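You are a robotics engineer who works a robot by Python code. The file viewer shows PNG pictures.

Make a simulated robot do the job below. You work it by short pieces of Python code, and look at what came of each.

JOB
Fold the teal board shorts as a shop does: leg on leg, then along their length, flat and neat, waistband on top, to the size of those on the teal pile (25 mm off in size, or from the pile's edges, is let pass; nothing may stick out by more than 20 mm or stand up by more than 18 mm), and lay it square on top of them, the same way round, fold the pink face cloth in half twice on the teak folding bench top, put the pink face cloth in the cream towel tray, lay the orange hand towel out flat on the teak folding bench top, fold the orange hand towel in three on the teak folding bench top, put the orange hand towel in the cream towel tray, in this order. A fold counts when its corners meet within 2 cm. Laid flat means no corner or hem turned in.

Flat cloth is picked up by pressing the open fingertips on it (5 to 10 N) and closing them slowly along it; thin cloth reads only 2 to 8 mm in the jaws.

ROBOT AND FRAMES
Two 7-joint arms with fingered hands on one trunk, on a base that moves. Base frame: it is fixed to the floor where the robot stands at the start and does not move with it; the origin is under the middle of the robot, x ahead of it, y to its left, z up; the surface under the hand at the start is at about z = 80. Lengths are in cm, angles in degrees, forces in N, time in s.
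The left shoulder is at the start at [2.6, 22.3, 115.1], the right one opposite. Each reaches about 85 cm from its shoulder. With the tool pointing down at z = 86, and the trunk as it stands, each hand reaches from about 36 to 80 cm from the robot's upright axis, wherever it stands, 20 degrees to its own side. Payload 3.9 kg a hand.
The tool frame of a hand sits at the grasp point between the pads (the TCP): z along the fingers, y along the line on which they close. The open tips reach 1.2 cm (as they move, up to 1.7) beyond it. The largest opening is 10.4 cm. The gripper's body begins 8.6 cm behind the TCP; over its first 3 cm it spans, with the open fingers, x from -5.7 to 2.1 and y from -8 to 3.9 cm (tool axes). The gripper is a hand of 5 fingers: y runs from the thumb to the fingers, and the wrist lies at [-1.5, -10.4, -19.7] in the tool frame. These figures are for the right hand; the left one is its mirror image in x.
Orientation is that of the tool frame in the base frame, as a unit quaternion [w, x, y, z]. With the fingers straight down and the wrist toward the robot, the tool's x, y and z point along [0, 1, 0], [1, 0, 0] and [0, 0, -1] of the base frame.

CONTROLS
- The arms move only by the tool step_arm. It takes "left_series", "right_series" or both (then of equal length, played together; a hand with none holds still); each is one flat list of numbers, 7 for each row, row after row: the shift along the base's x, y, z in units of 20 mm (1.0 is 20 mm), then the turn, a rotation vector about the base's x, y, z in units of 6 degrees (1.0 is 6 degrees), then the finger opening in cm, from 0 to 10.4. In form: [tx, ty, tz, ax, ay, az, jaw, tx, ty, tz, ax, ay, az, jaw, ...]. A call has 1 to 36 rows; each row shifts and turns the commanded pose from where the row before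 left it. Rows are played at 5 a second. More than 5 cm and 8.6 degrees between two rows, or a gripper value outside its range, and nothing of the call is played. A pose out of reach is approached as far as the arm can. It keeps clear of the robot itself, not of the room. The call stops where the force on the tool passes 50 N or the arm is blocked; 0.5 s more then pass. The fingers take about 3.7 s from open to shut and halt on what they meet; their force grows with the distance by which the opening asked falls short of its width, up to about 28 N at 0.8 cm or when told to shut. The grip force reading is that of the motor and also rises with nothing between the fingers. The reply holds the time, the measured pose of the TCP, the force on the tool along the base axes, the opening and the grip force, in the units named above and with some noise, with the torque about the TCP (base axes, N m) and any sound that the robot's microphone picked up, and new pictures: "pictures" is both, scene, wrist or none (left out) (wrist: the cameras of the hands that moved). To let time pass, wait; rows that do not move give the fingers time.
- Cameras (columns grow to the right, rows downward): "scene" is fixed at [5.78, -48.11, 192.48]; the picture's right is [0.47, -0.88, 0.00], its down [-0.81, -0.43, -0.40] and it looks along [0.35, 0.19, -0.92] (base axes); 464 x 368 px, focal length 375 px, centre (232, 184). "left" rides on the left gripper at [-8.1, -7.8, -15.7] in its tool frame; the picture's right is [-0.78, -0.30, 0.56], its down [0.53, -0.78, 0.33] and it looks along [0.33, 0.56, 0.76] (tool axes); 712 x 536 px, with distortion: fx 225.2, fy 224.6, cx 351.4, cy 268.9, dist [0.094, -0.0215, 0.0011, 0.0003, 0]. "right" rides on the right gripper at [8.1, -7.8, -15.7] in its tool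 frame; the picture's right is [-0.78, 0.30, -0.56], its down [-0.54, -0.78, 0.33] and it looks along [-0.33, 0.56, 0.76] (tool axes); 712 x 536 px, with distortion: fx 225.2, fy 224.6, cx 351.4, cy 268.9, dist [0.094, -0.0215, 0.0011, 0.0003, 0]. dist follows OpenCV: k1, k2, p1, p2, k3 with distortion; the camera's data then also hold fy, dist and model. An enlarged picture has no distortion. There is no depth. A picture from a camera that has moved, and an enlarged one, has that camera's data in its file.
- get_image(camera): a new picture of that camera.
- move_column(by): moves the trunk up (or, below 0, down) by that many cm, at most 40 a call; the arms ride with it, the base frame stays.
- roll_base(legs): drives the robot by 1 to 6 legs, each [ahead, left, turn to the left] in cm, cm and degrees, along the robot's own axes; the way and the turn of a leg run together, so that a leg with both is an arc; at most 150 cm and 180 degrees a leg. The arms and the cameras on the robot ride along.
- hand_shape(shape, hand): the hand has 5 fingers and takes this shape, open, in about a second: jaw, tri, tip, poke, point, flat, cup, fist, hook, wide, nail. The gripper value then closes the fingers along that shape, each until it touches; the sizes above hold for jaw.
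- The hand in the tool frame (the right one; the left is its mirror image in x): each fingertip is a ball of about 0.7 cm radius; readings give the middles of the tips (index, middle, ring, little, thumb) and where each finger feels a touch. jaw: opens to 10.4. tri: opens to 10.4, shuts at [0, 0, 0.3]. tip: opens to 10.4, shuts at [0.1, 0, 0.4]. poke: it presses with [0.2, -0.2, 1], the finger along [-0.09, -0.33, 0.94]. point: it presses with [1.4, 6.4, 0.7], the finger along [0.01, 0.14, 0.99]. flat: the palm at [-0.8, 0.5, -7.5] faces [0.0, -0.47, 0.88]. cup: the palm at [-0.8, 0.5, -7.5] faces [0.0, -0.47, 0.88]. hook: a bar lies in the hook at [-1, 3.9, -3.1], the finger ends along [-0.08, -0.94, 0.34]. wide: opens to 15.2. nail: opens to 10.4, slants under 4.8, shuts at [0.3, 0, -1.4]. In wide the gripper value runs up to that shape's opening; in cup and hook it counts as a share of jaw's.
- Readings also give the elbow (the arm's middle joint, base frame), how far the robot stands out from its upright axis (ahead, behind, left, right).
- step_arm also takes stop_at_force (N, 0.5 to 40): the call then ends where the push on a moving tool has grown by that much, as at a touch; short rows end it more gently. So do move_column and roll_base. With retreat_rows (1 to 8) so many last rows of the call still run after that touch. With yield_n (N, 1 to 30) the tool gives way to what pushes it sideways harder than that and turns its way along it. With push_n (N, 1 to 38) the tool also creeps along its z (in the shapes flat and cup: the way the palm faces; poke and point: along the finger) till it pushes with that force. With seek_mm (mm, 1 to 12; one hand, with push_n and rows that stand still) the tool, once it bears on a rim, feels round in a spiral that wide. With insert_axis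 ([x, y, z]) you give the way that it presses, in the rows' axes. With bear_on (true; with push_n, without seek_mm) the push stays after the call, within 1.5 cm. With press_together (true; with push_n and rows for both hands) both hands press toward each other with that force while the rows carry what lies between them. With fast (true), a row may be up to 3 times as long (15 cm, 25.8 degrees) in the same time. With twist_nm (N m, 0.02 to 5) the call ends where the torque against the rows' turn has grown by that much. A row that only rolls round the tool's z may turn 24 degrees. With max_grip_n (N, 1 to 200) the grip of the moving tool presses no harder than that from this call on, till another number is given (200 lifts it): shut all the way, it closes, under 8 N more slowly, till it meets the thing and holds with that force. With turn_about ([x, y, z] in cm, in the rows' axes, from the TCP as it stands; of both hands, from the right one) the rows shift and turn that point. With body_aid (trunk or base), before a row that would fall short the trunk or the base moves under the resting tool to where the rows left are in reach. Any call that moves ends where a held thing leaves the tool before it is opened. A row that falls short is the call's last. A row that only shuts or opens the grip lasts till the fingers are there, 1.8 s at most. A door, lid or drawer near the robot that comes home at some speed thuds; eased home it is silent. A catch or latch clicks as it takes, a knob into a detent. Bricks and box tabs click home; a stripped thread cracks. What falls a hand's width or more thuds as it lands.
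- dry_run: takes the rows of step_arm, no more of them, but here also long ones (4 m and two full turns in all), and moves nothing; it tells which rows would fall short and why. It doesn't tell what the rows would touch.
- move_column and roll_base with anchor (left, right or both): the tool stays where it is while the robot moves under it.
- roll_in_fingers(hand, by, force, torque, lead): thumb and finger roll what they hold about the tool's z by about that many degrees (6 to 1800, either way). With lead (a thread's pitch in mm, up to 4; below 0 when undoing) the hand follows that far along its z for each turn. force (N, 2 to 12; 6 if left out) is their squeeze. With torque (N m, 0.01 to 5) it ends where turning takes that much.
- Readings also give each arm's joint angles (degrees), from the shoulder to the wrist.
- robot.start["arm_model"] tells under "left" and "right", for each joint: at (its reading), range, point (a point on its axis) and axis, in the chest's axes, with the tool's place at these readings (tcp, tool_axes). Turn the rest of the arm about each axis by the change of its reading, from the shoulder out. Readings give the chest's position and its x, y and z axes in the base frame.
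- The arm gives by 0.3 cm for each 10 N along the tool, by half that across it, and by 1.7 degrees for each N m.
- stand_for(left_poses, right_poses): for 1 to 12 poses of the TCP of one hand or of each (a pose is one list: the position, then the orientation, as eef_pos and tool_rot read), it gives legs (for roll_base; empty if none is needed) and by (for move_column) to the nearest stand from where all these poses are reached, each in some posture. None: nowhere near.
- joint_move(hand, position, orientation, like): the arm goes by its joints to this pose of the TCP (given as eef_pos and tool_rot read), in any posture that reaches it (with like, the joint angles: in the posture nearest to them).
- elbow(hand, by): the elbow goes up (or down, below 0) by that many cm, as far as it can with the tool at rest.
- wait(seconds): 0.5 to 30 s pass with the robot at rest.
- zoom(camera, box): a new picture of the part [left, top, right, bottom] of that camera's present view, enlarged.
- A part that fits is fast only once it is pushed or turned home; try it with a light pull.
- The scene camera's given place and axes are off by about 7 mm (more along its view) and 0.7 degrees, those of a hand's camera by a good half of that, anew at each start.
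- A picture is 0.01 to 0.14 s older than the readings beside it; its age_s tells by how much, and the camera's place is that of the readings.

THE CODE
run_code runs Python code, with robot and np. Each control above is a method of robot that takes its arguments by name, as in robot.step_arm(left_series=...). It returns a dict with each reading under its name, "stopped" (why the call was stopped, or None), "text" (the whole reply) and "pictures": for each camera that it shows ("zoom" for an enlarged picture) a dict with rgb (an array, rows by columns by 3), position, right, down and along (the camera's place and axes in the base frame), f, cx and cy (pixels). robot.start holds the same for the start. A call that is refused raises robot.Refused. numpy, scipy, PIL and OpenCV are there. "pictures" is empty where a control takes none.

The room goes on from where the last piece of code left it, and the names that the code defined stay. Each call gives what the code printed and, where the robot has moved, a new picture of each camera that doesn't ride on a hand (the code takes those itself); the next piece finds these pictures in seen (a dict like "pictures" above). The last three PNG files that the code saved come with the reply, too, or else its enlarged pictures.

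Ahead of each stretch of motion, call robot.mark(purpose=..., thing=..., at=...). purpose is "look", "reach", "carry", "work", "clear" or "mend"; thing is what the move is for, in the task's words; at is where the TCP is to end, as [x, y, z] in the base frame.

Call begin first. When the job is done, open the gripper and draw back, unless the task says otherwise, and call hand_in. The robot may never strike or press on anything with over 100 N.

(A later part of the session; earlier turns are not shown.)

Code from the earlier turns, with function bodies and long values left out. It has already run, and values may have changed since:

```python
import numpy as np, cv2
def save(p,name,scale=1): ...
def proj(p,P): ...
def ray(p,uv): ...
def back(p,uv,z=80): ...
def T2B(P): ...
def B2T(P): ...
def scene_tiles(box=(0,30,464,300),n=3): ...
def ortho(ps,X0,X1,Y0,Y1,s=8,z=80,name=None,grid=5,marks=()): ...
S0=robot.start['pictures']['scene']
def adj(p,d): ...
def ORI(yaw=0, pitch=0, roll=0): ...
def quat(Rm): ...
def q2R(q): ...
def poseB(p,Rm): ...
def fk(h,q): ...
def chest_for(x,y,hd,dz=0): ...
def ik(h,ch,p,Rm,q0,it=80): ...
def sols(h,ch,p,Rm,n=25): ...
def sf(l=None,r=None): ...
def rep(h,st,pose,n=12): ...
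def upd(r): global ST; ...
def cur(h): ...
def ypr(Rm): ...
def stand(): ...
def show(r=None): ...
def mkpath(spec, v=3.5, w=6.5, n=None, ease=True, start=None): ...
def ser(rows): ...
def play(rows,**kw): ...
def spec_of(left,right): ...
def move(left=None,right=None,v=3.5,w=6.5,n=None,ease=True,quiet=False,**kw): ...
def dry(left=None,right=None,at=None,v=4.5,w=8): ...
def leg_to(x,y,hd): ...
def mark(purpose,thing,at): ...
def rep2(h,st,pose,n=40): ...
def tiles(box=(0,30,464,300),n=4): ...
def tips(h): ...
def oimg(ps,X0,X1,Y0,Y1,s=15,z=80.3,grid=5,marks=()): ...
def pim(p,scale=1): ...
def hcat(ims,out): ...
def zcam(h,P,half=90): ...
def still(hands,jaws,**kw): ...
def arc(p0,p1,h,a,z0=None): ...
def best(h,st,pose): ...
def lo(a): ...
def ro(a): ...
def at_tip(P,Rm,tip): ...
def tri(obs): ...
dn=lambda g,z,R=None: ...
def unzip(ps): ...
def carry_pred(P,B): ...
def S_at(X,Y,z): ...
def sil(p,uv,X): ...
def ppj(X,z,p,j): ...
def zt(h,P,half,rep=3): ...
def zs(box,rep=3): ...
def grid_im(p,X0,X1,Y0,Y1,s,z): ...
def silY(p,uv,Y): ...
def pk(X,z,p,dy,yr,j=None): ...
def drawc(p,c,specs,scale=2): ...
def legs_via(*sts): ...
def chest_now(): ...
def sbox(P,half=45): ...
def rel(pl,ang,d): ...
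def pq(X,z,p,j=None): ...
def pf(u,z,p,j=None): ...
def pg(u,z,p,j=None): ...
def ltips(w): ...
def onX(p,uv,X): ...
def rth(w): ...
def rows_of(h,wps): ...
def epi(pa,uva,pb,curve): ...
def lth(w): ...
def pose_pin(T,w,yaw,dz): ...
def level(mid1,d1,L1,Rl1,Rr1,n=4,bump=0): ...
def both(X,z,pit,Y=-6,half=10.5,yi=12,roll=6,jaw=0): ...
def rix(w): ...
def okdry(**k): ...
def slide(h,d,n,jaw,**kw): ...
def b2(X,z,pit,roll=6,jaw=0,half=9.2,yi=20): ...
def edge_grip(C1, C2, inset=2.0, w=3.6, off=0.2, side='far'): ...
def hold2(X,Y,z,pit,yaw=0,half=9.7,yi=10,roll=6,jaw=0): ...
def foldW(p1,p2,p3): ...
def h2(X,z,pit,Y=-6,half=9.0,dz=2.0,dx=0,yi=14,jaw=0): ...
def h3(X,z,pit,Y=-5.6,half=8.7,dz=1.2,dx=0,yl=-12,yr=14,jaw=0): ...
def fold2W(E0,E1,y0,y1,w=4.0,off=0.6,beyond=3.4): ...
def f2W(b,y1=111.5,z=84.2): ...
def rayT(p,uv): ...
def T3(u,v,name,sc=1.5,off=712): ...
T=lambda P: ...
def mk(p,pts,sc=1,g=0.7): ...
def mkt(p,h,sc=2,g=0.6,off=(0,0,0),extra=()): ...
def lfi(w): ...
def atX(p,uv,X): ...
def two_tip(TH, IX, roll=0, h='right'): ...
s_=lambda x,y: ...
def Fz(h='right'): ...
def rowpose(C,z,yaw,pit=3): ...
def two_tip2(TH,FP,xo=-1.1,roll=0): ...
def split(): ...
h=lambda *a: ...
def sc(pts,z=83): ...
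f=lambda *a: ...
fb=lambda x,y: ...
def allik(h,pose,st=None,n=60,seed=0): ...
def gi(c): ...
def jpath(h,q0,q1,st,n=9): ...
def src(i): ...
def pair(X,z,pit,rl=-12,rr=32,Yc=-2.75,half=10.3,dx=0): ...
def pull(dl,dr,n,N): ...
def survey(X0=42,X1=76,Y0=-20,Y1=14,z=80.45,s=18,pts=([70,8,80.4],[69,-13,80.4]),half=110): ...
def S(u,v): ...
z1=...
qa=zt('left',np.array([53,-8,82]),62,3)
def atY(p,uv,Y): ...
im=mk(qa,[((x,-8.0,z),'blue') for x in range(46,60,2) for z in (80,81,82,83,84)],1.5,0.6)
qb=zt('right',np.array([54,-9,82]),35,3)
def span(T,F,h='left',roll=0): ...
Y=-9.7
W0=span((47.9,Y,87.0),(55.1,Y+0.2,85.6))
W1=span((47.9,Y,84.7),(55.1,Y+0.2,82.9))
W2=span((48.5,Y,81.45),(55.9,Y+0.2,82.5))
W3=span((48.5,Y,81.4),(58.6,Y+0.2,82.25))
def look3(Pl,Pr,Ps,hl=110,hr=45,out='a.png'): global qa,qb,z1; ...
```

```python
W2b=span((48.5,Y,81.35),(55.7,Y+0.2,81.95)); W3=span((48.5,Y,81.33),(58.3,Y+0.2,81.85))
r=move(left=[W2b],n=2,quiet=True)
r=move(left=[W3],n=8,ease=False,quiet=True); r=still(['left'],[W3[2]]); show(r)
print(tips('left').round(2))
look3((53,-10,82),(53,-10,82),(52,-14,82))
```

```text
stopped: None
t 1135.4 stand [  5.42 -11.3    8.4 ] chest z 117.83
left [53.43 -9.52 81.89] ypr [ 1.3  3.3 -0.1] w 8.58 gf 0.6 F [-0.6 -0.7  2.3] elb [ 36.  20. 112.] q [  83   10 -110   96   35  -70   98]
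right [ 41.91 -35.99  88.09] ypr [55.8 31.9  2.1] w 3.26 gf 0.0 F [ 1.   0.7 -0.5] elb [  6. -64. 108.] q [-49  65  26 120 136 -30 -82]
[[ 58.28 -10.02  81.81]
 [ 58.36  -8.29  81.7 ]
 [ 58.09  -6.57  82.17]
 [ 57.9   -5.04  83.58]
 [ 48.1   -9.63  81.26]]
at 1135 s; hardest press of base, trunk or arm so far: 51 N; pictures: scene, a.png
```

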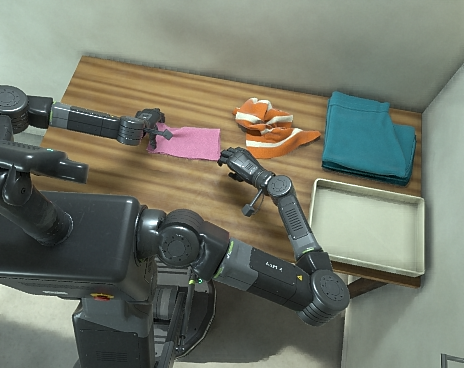

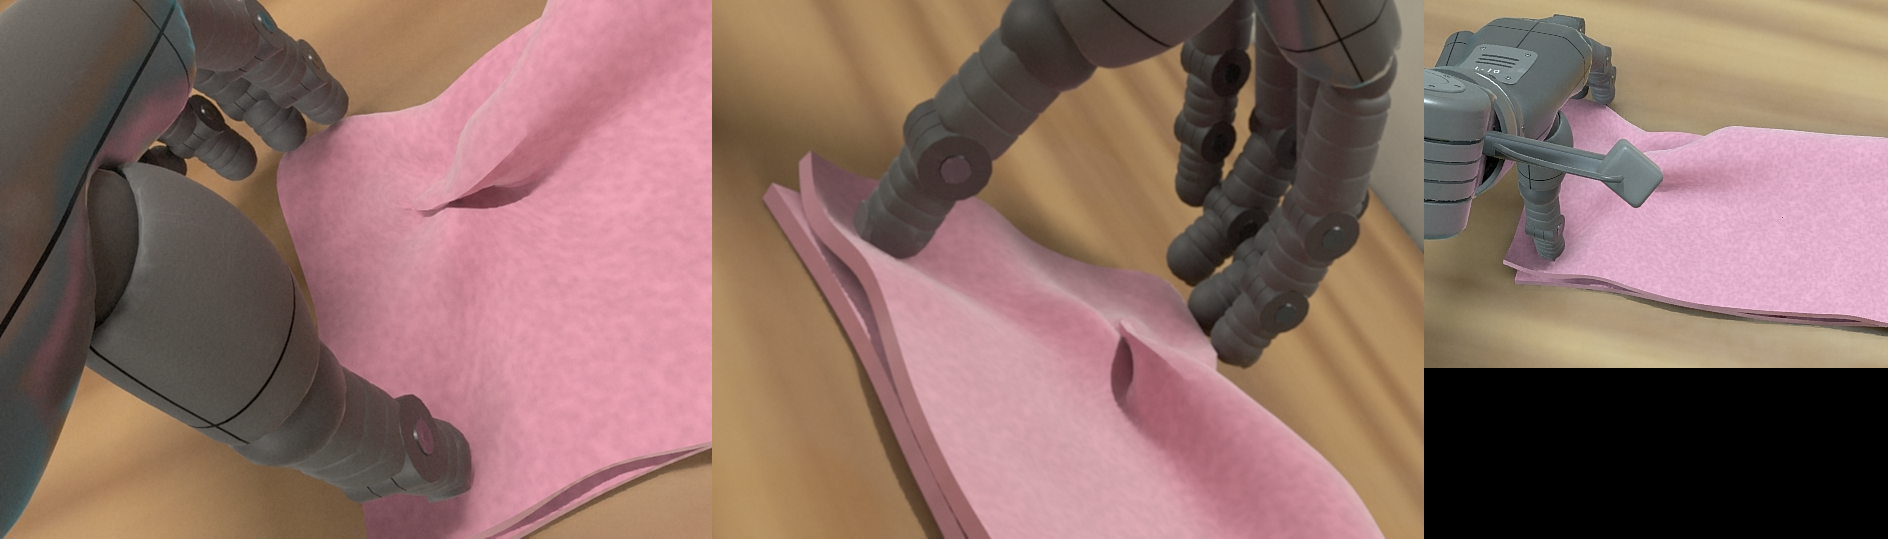

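```python
p,Rm=cur('left')
mark('reach','pink face cloth: right end, for the second fold',(53,-29,82))
Lw=[(p+[0,0,3.2],Rm,8.6),((52,-9,89),ORI(-40,8,-2),5.5),((52,-11,90),ORI(-75,12,-2),3.8)]
if okdry(left=Lw):
    r=move(left=Lw,v=2.2,w=7)
    u=proj(S0,T2B(np.array([52,-20,82.]))); zz=zs([int(u[0]-50),int(u[1]-39),int(u[0]+50),int(u[1]+39)],4)
    qa=zt('left',np.array([52,-9,82]),100,2); qb=zt('right',np.array([51,-9,82]),42,2)
    hcat([mk(qa,[],0.8,0.7),mk(qb,[],0.8,0.7),oimg([zz],42,64,-36,-3,s=23,z=81)],'a.png')
for st_ in (None,(5.4,-19,8.4),(8,-19,0)):
    for yw in (-85,):
        print(st_,okdry(left=[((53.5,-29,82),ORI(yw,-5,-3),3.7),((53,-20,89),ORI(yw,25,-3),0),((52.5,-10.5,84),ORI(yw,40,-3),0)],at=st_))
```

```text
stopped: None
t 1138.8 stand [  5.42 -11.3    8.4 ] chest z 117.84
left [ 52.07 -11.04  89.83] ypr [-75.  12.  -2.] w 3.78 gf 0.2 F [-0.1 -0.6  0. ] elb [ 35.  18. 129.] q [ 114    6 -147   88   43   23   64]
right [ 41.95 -35.99  88.08] ypr [55.8 31.9  2.1] w 3.26 gf 0.0 F [ 1.1  0.7 -0.4] elb [  6. -64. 108.] q [-49  65  26 120 136 -30 -82]
None True
(5.4, -19, 8.4) True
(8, -19, 0) True
at 1139 s; hardest press of base, trunk or arm so far: 51 N; pictures: scene, a.png
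```

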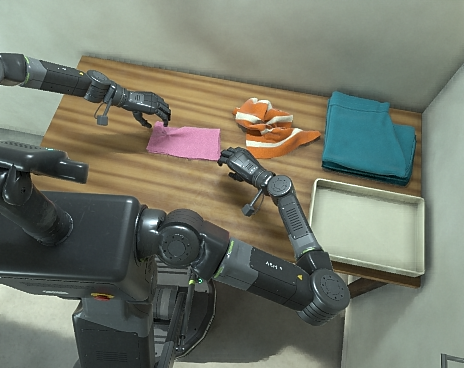

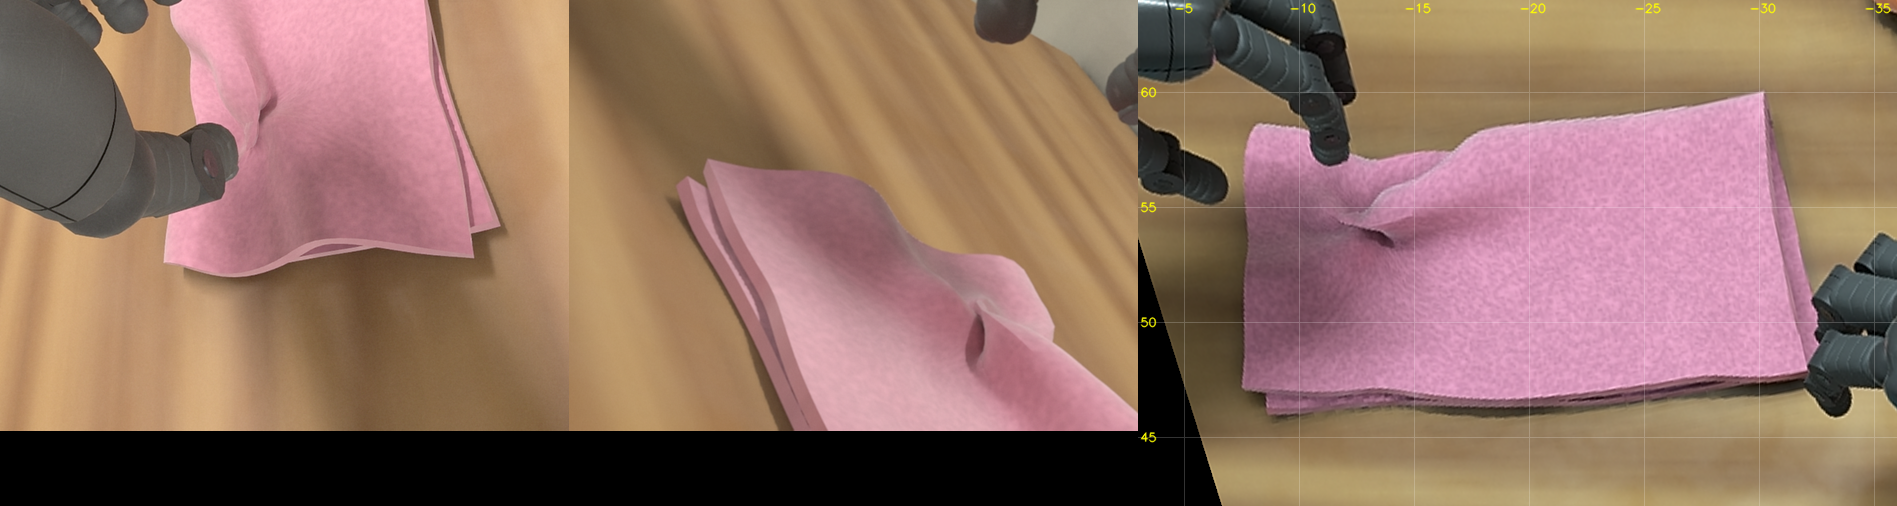

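```python
RL=ORI(-84,-4,-3); wj=3.7
g=at_tip([53.3,-31.6,81.25],RL,lfi(wj)); print(g[0])
L2=[((53,-22,88),ORI(-82,2,-3),wj),(g[0]+[0,0.3,3.2],RL,wj),(g[0]+[0,0,0.5],RL,wj)]
R2=[((39,-39,88),ORI(52,32,2),3.2),((37.5,-41,88),ORI(48,32,2),3.2),((37.5,-41,88),ORI(48,32,2),3.2)]
if okdry(left=L2,right=R2):
    r=move(left=L2,right=R2,v=2.4,w=7,max_grip_n=12)
    look3((53,-30,81),(53,-30,81),(52,-24,82),110,60); print(tips('left').round(2))
```

```text
[ 53.06 -29.09  81.8 ]
stopped: None
t 1142.2 stand [  5.42 -11.3    8.4 ] chest z 117.81
left [ 52.99 -29.1   82.29] ypr [-84.   -3.9  -3.2] w 3.71 gf 0.1 F [-0.3 -0.6  0.1] elb [ 35.   1. 114.] q [  87  -23 -124   39  -38   43  130]
right [ 37.58 -40.99  87.96] ypr [48.2 32.   1.7] w 3.26 gf 0.0 F [ 1.2  0.5 -0.5] elb [ -4. -59. 103.] q [-52  43  39 123 120 -44 -73]
[[ 52.7  -31.61  81.71]
 [ 54.37 -31.56  81.6 ]
 [ 55.95 -31.38  81.88]
 [ 57.61 -31.47  83.11]
 [ 52.73 -26.45  82.13]]
at 1142 s; hardest press of base, trunk or arm so far: 51 N; pictures: scene, a.png
```

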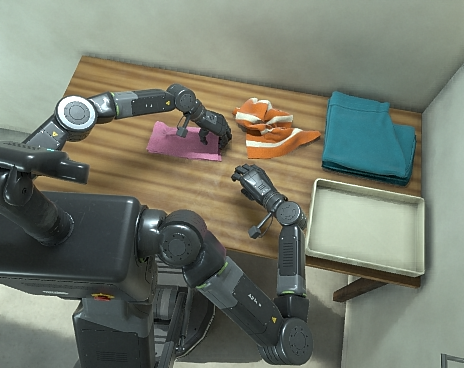

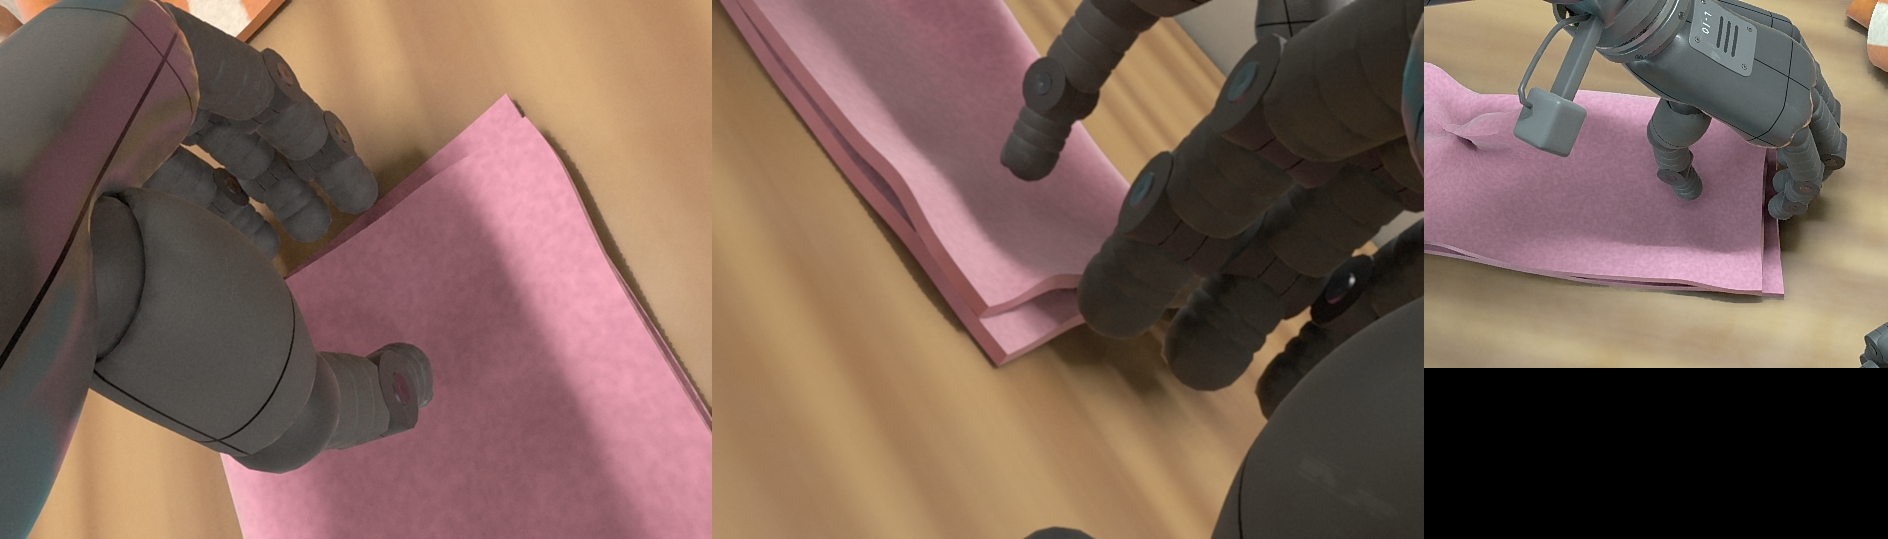

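```python
wj=3.4
g=at_tip([53.25,-30.8,81.25],ORI(-84,-3,-3),lfi(wj))
move(left=[(g[0]+[0,0,0.35],g[1],wj),(g[0]+[0,0,-0.1],g[1],wj)],n=4,quiet=True)
r=still(['left'],[wj]*3,push_n=6); print(tips('left').round(2))
r=still(['left'],list(np.linspace(wj,0,8))+[0],push_n=6,max_grip_n=12); show(r); print(tips('left').round(2))
qa=zt('left',np.array([53,-29,81.5]),110,2); qb=zt('right',np.array([50,-29,81.5]),60,2)
u=proj(S0,T2B(np.array([52,-20,82.]))); zz=zs([int(u[0]-50),int(u[1]-39),int(u[0]+50),int(u[1]+39)],4)
hcat([mk(qa,[],0.8,0.7),mk(qb,[],0.8,0.7),oimg([zz],42,64,-36,-3,s=23,z=81)],'a.png')
```

```text
[[ 52.69 -30.54  81.04]
 [ 54.37 -30.39  80.91]
 [ 55.98 -29.98  81.2 ]
 [ 57.61 -30.08  82.32]
 [ 52.82 -26.66  81.39]]
stopped: None
t 1147.5 stand [  5.42 -11.3    8.4 ] chest z 117.75
left [ 53.   -28.52  81.43] ypr [-84.   -2.9  -3. ] w 1.22 gf 12.0 F [-1.6  0.1  7.4] elb [ 36.   2. 112.] q [  84  -20 -117   40  -47   43  132]
right [ 37.51 -40.96  87.99] ypr [48.2 32.   1.5] w 3.26 gf 0.0 F [ 0.9  0.7 -0.5] elb [ -4. -59. 103.] q [-52  43  39 123 120 -44 -73]
[[ 52.5  -29.74  81.08]
 [ 54.24 -29.7   81.03]
 [ 55.8  -29.08  81.13]
 [ 57.27 -29.02  82.36]
 [ 52.9  -27.72  81.31]]
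at 1148 s; hardest press of base, trunk or arm so far: 51 N; pictures: scene, a.png
```

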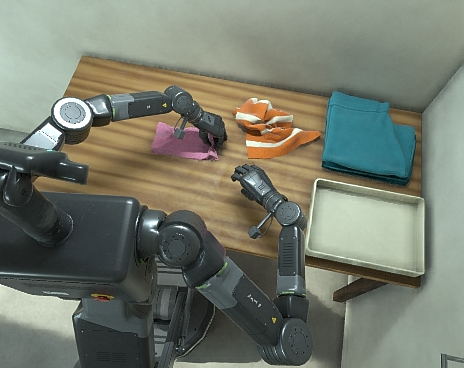

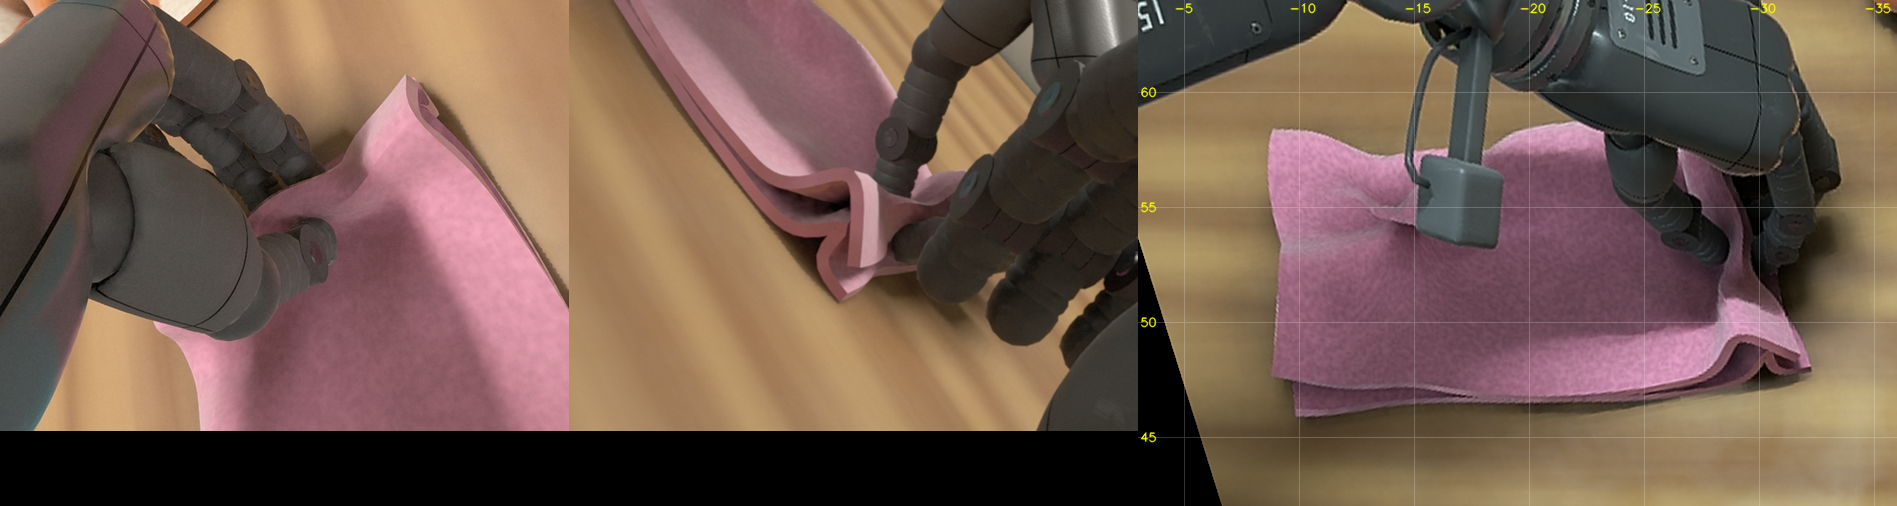

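```python
mark('work','pink face cloth: second fold',(52,-11.5,84))
r=move(left=[((52.9,-27.6,85.2),ORI(-84,2,-3),0)],v=1.2)
look3((53,-28,84),(50,-28,84),(52,-24,82),110,70)
```

```text
stopped: None
t 1149.1 stand [  5.42 -11.3    8.4 ] chest z 117.83
left [ 52.88 -27.5   84.79] ypr [-84.    1.6  -3. ] w 1.12 gf 11.5 F [-0.  -0.5 -0.1] elb [ 36.   7. 113.] q [  84  -12 -107   52  -57   42  137]
right [ 37.6  -40.98  87.95] ypr [48.2 32.   1.7] w 3.26 gf 0.1 F [ 1.2  0.9 -0.5] elb [ -4. -59. 103.] q [-52  43  39 123 120 -44 -73]
at 1149 s; hardest press of base, trunk or arm so far: 51 N; pictures: scene, a.png
```

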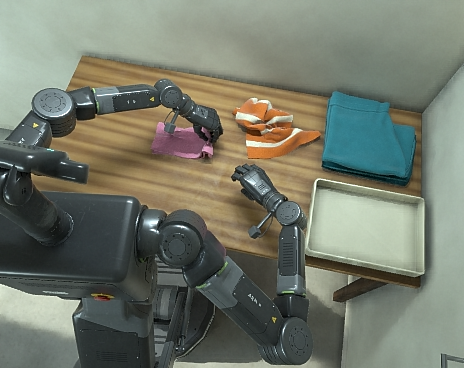

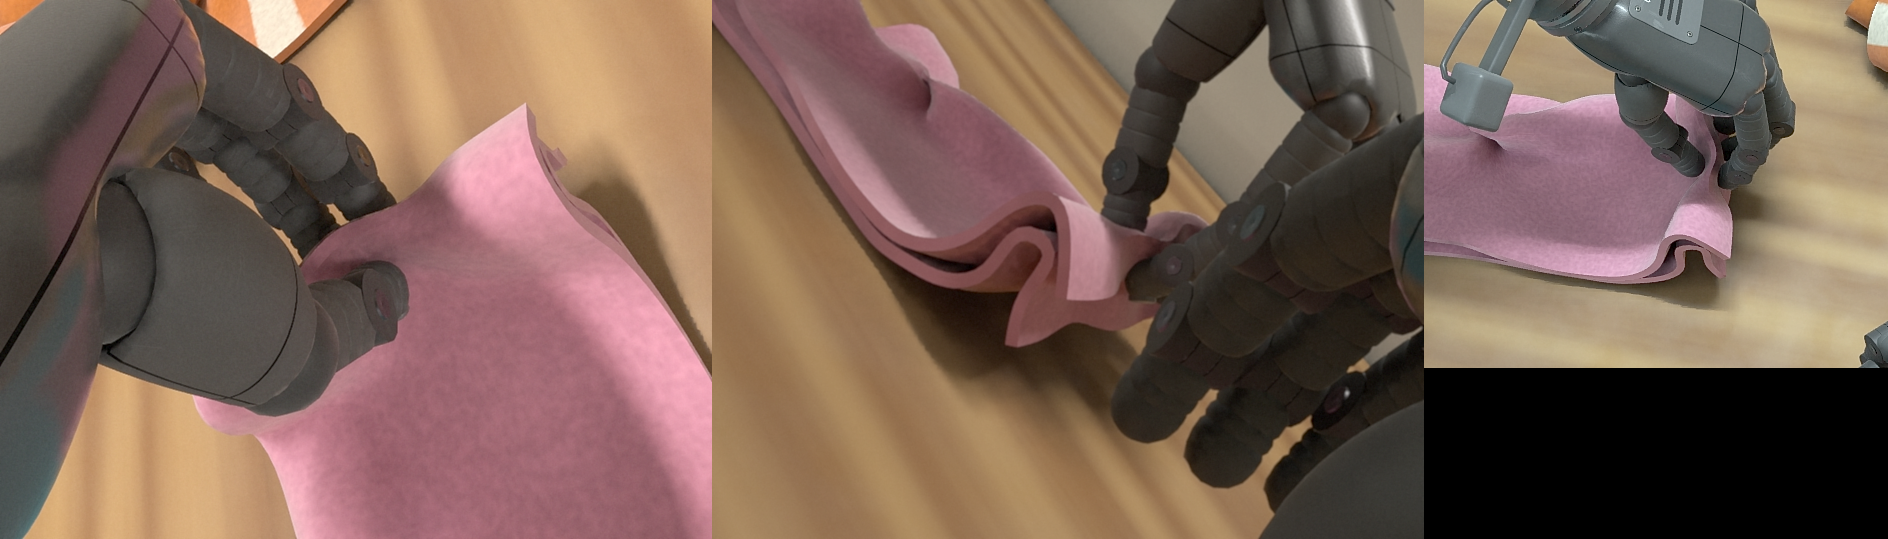

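```python
import inspect
print(cur('left')[0],cur('right')[0],stand())
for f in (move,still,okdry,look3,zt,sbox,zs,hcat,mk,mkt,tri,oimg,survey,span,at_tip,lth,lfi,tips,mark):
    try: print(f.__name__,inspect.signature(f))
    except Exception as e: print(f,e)
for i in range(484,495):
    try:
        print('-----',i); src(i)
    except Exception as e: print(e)
```

```text
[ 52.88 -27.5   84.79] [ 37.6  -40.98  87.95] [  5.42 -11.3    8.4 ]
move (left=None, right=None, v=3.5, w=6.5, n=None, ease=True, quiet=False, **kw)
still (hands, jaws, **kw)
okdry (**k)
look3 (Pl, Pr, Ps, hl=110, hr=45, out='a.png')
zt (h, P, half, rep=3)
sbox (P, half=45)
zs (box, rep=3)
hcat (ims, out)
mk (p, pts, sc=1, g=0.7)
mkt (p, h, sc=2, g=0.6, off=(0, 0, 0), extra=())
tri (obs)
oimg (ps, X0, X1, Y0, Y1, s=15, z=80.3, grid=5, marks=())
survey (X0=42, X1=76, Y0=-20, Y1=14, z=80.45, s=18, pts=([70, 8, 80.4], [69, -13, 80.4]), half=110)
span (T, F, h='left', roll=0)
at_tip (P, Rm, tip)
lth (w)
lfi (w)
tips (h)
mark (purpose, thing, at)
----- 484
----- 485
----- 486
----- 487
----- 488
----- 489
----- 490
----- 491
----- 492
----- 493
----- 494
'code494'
at 1149 s; hardest press of base, trunk or arm so far: 51 N; pictures: none, as the robot has not moved
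```

```python
look3((53,-28,84),(50,-24,83),(52,-20,82),130,100)
u=proj(S0,T2B(np.array([52,-20,82.]))); zz=zs([int(u[0]-50),int(u[1]-39),int(u[0]+50),int(u[1]+39)],4)
oimg([zz],42,64,-36,-3,s=28,z=81).save('b.png')
print(tips('left').round(2))
```

```text
[[ 52.4  -28.75  84.54]
 [ 54.07 -28.5   84.51]
 [ 55.68 -27.91  84.67]
 [ 57.29 -27.87  85.82]
 [ 52.76 -26.67  84.72]]
at 1149 s; hardest press of base, trunk or arm so far: 51 N; pictures: a.png, b.png
```

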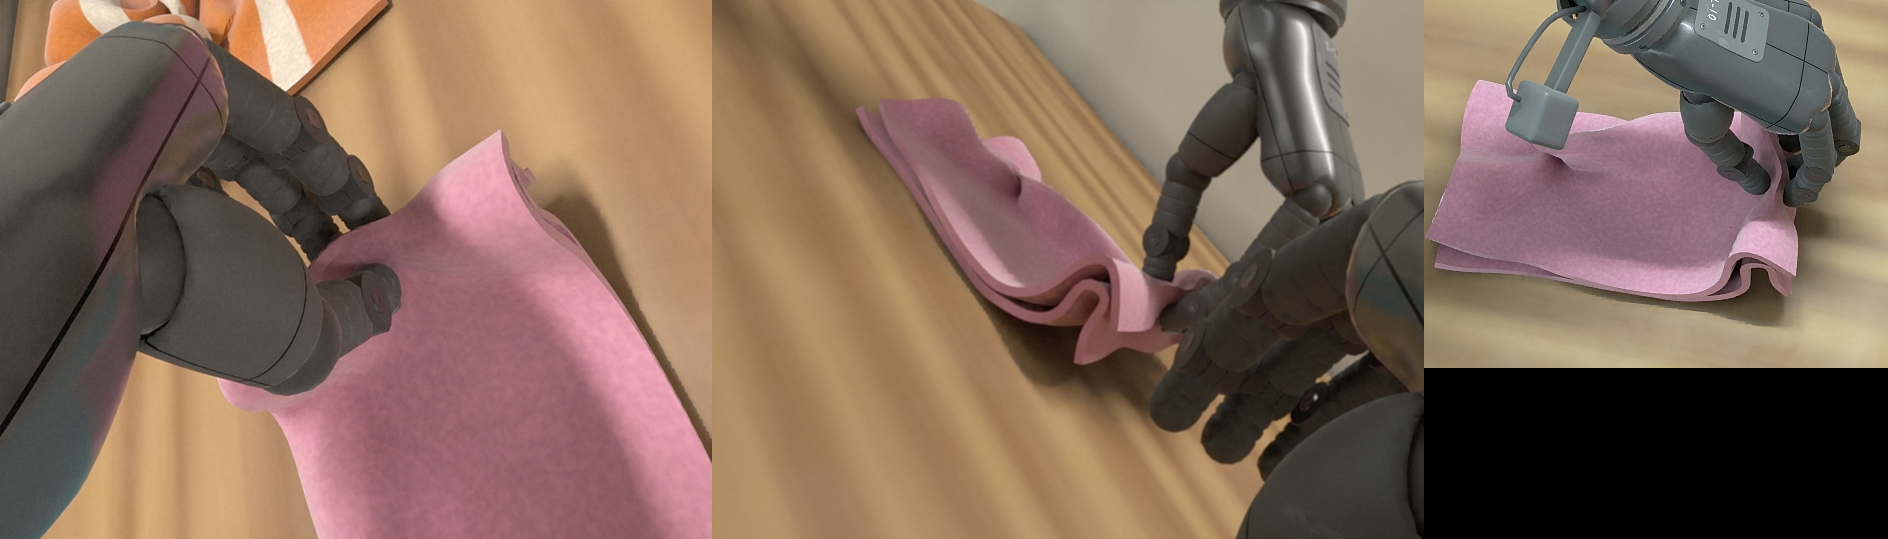

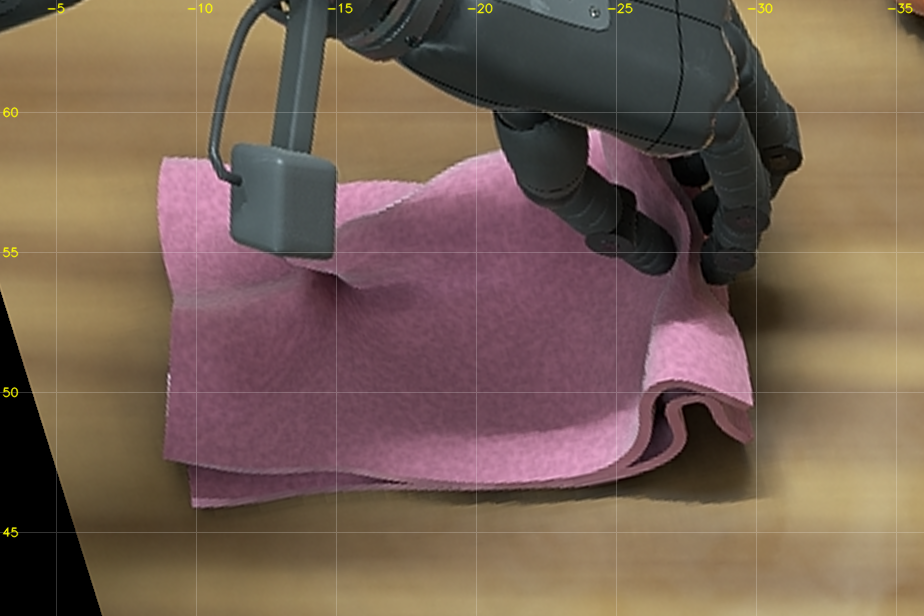

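```python
qb=zt('right',np.array([48,-9,81]),22,4)
z1=sbox(np.array([49,-11,81]),39)
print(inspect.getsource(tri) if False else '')
hcat([mk(qb,[],1.2,0.7),mk(z1,[],2)],'a.png')
print(qb['rgb'].shape,z1['rgb'].shape)
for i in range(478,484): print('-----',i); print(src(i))
```

```text
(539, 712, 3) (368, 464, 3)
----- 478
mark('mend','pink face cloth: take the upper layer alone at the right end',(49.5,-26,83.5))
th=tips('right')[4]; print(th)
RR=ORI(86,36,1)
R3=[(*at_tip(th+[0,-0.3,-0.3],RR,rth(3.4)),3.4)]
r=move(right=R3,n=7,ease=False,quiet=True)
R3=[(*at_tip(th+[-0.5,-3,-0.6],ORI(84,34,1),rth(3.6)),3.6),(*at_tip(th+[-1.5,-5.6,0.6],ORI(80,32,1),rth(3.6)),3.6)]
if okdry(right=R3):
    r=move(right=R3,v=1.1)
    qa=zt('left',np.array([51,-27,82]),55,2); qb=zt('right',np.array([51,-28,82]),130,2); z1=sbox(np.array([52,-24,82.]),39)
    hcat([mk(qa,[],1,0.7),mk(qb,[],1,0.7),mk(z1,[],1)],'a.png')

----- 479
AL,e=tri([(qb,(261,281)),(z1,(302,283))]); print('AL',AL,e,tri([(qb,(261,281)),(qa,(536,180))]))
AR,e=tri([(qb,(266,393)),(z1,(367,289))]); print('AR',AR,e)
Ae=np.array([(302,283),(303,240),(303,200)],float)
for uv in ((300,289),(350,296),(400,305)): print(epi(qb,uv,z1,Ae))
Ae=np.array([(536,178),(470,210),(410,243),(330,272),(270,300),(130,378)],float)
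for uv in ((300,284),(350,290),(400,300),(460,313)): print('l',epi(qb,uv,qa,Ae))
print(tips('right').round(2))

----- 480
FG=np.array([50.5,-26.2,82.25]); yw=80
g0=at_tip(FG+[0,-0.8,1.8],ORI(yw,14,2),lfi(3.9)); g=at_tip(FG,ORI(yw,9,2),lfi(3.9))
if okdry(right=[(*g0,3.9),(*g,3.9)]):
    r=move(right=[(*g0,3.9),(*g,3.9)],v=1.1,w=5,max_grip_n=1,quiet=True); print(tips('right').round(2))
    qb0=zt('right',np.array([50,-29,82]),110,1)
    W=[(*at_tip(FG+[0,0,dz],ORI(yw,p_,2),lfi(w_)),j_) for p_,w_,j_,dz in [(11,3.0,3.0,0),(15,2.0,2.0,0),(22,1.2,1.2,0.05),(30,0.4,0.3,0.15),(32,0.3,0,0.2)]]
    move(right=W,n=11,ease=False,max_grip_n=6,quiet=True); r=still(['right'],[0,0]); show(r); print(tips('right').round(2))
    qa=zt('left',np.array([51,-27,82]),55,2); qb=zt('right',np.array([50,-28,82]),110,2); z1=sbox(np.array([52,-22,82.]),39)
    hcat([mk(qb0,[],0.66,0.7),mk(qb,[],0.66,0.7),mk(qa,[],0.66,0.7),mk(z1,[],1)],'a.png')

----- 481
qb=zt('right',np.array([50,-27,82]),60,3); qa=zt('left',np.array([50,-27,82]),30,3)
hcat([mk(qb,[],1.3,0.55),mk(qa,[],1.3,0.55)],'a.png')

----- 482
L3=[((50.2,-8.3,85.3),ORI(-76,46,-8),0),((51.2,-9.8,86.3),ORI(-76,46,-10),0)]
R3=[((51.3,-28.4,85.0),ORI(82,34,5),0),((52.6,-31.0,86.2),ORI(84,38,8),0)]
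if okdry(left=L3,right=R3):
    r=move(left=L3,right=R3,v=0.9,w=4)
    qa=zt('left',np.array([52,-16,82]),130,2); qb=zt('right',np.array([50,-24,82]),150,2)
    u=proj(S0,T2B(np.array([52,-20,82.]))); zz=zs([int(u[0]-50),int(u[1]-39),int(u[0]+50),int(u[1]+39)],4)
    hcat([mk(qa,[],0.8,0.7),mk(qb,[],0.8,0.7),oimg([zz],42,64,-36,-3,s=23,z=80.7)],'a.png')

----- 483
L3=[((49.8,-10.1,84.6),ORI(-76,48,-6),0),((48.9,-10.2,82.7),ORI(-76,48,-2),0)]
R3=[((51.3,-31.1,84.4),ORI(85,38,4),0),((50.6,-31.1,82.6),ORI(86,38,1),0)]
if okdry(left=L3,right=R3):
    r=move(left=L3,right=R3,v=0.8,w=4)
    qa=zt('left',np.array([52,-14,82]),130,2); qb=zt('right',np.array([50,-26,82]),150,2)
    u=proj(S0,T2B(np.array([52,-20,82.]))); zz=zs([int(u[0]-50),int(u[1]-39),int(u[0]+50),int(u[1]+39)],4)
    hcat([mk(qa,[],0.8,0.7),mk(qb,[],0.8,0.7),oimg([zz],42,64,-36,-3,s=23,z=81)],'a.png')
at 1149 s; hardest press of base, trunk or arm so far: 51 N; pictures: a.png
```

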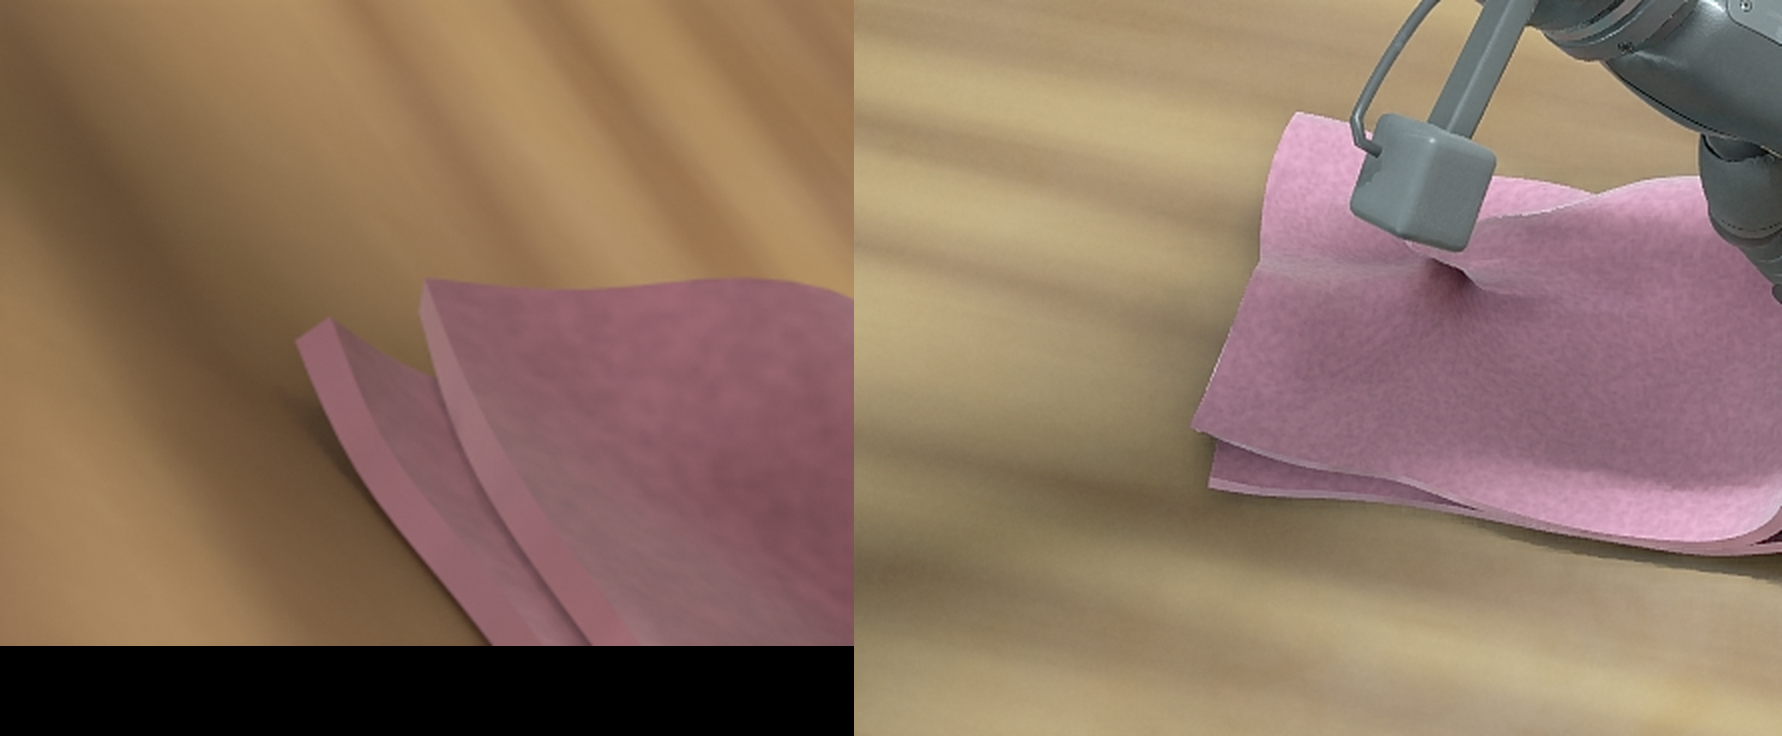

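```python
BL,e=tri([(qb,(428/1.2,280/1.2)),(z1,((1192-854)/2,428/2))]); print('BL',BL,e)
BR,e=tri([(qb,(330/1.2,318/1.2)),(z1,((1210-854)/2,479/2))]); print('BR',BR,e)
print(np.linalg.norm(BL-BR),np.linalg.norm((BL-BR)[:2]))
```

```text
BL [47.39 -9.12 81.6 ] [6.2, 1.3]
BR [46.13 -9.96 81.22] [8.2, 1.6]
1.5604819308564082 1.51422802101561
at 1149 s; hardest press of base, trunk or arm so far: 51 N; pictures: none, as the robot has not moved
```

```python
mark('work','pink face cloth: second fold',(52,-12,84.2))
W=[((52.7,-24,88.4),ORI(-84,14,-3),0),((52.3,-19,88.8),ORI(-84,30,-3),0),((52,-15.8,87.4),ORI(-85,40,-3),0)]
if okdry(left=W):
    r=move(left=W,v=1.3,w=4.5)
    qa=zt('left',np.array([52,-13,84]),130,2); qb=zt('right',np.array([49,-15,84]),70,2)
    u=proj(S0,T2B(np.array([52,-16,82.]))); zz=zs([int(u[0]-50),int(u[1]-39),int(u[0]+50),int(u[1]+39)],4)
    hcat([mk(qa,[],0.8,0.7),mk(qb,[],0.9,0.7),oimg([zz],42,64,-31,-3,s=23,z=81)],'a.png')
    print(tips('left').round(2))
```

```text
stopped: None
t 1152.0 stand [  5.42 -11.3    8.4 ] chest z 117.76
left [ 51.95 -15.77  87.45] ypr [-85.   40.4  -2.8] w 1.12 gf 12.1 F [-0.2 -0.5  0.2] elb [ 29.  23. 100.] q [ 56  19 -71  72 -46  47  97]
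right [ 37.58 -40.97  87.96] ypr [48.2 32.   1.7] w 3.26 gf 0.1 F [ 1.   0.7 -0.5] elb [ -4. -59. 103.] q [-52  43  40 123 120 -45 -73]
[[ 51.37 -16.94  88.04]
 [ 53.09 -16.97  87.85]
 [ 54.73 -16.13  87.8 ]
 [ 56.27 -15.38  88.78]
 [ 51.93 -15.31  86.9 ]]
at 1152 s; hardest press of base, trunk or arm so far: 51 N; pictures: scene, a.png
```

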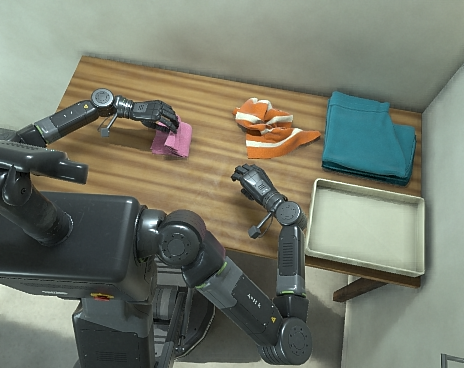

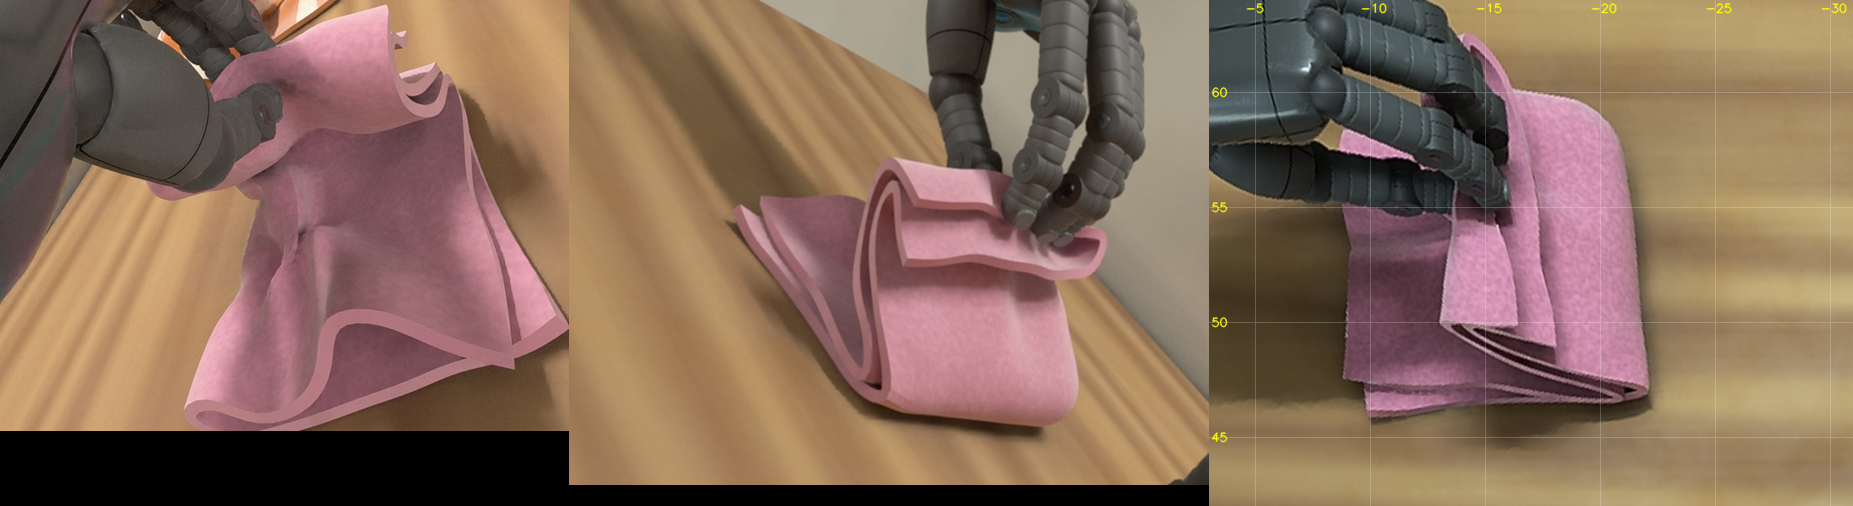

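```python
qb=zt('right',np.array([48,-16,84.5]),48,3); z1=sbox(np.array([50,-15,83]),39)
hcat([mk(qb,[],1.3,0.7),mk(z1,[],2)],'a.png')
```

```text
at 1152 s; hardest press of base, trunk or arm so far: 51 N; pictures: a.png
```

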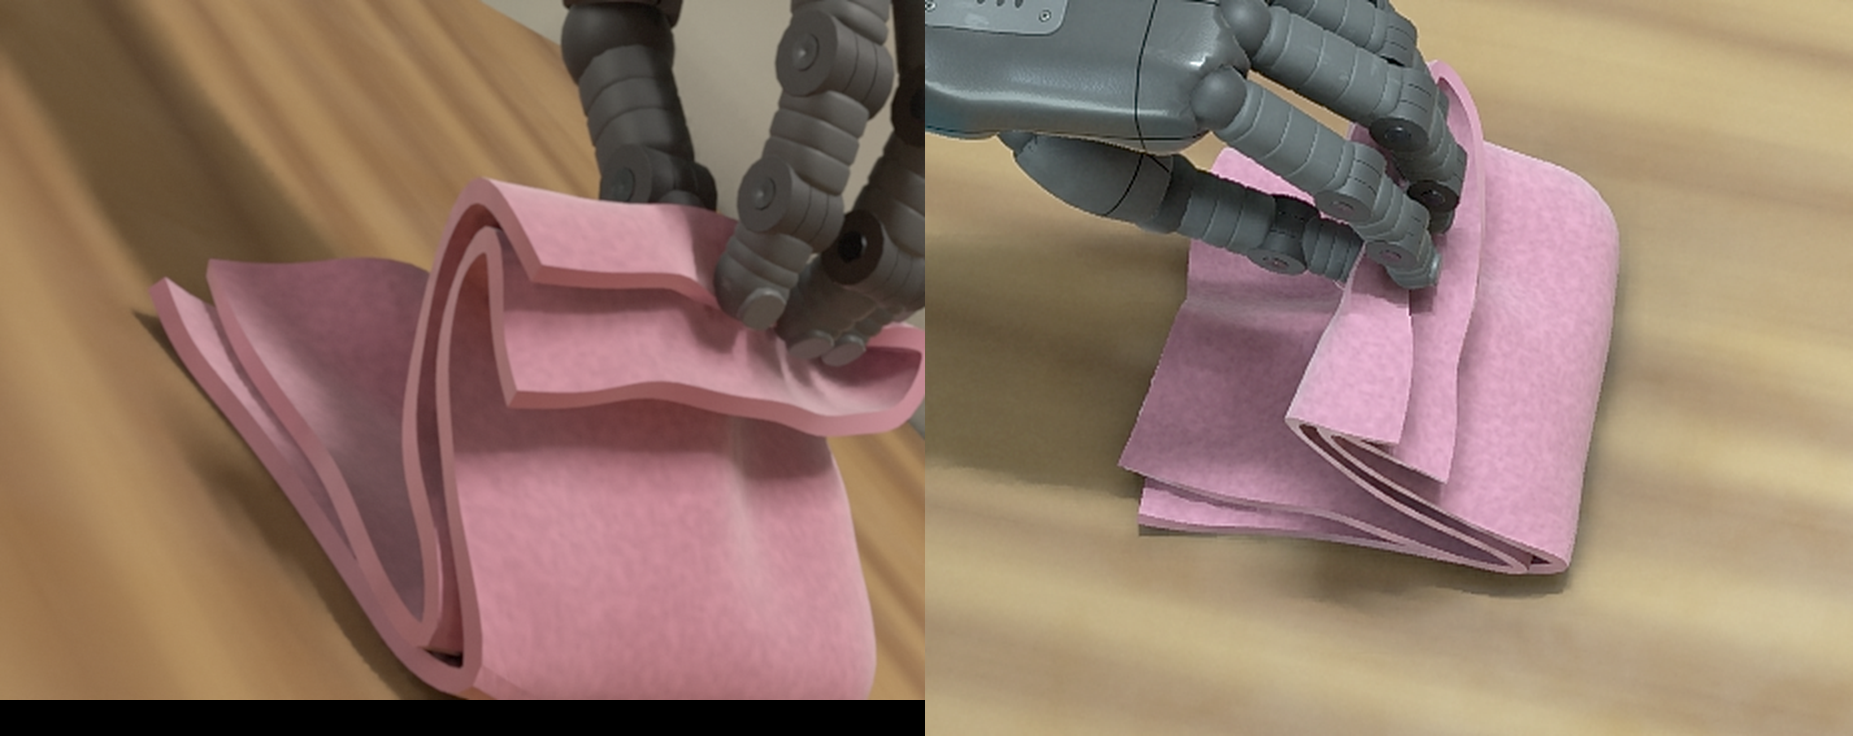

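```python
def t2(a,b,sa=1.3,off=925,sb=2):
    P,e=tri([(qb,(a[0]/sa,a[1]/sa)),(z1,((b[0]-off)/sb,b[1]/sb))]); return P.round(2),e
for n_,a,b in [('BL',(210,260),(1119,464)),('BR',(165,279),(1140,513)),('AL',(538,265),(1399,441)),('AR',(517,390),(1448,480)),('ridge',(478,180),(1288,416)),('crease',(478,670),(1566,567))]:
    print(n_,t2(a,b))
```

```text
BL (array([47.4 , -9.05, 81.51]), [1.7, 0.9])
BR (array([46.17, -9.97, 81.2 ]), [2.0, 1.0])
AL (array([ 46.64, -18.15,  87.3 ]), [4.4, 1.5])
AR (array([ 46.68, -19.3 ,  85.56]), [2.6, 0.9])
ridge (array([ 46.96, -15.08,  87.2 ]), [2.9, 1.3])
crease (array([ 46.6 , -22.25,  81.86]), [0.4, 0.1])
at 1152 s; hardest press of base, trunk or arm so far: 51 N; pictures: none, as the robot has not moved
```

```python
W=[((52.0,-14.2,85.8),ORI(-86,42,-3),0),((52.0,-13.2,84.1),ORI(-86,42,-3),0)]
if okdry(left=W):
    r=move(left=W,v=0.9,w=4)
    qb=zt('right',np.array([48,-15,83]),48,3); z1=sbox(np.array([50,-15,83]),39)
    hcat([mk(qb,[],1.3,0.7),mk(z1,[],2)],'a.png'); print(tips('left').round(2))
```

```text
stopped: None
t 1153.7 stand [  5.42 -11.3    8.4 ] chest z 117.75
left [ 52.04 -13.24  84.16] ypr [-86.2  41.8  -2.8] w 1.12 gf 12.3 F [-0.3 -1.1  0.3] elb [28. 23. 98.] q [ 53  18 -68  65 -43  53  88]
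right [ 37.58 -40.96  87.97] ypr [48.2 32.   1.7] w 3.26 gf 0.0 F [ 1.2  1.  -0.2] elb [ -4. -59. 103.] q [-52  43  40 123 120 -45 -73]
[[ 51.45 -14.38  84.77]
 [ 53.16 -14.46  84.59]
 [ 54.82 -13.66  84.52]
 [ 56.38 -12.92  85.49]
 [ 52.04 -12.8   83.6 ]]
at 1154 s; hardest press of base, trunk or arm so far: 51 N; pictures: scene, a.png
```

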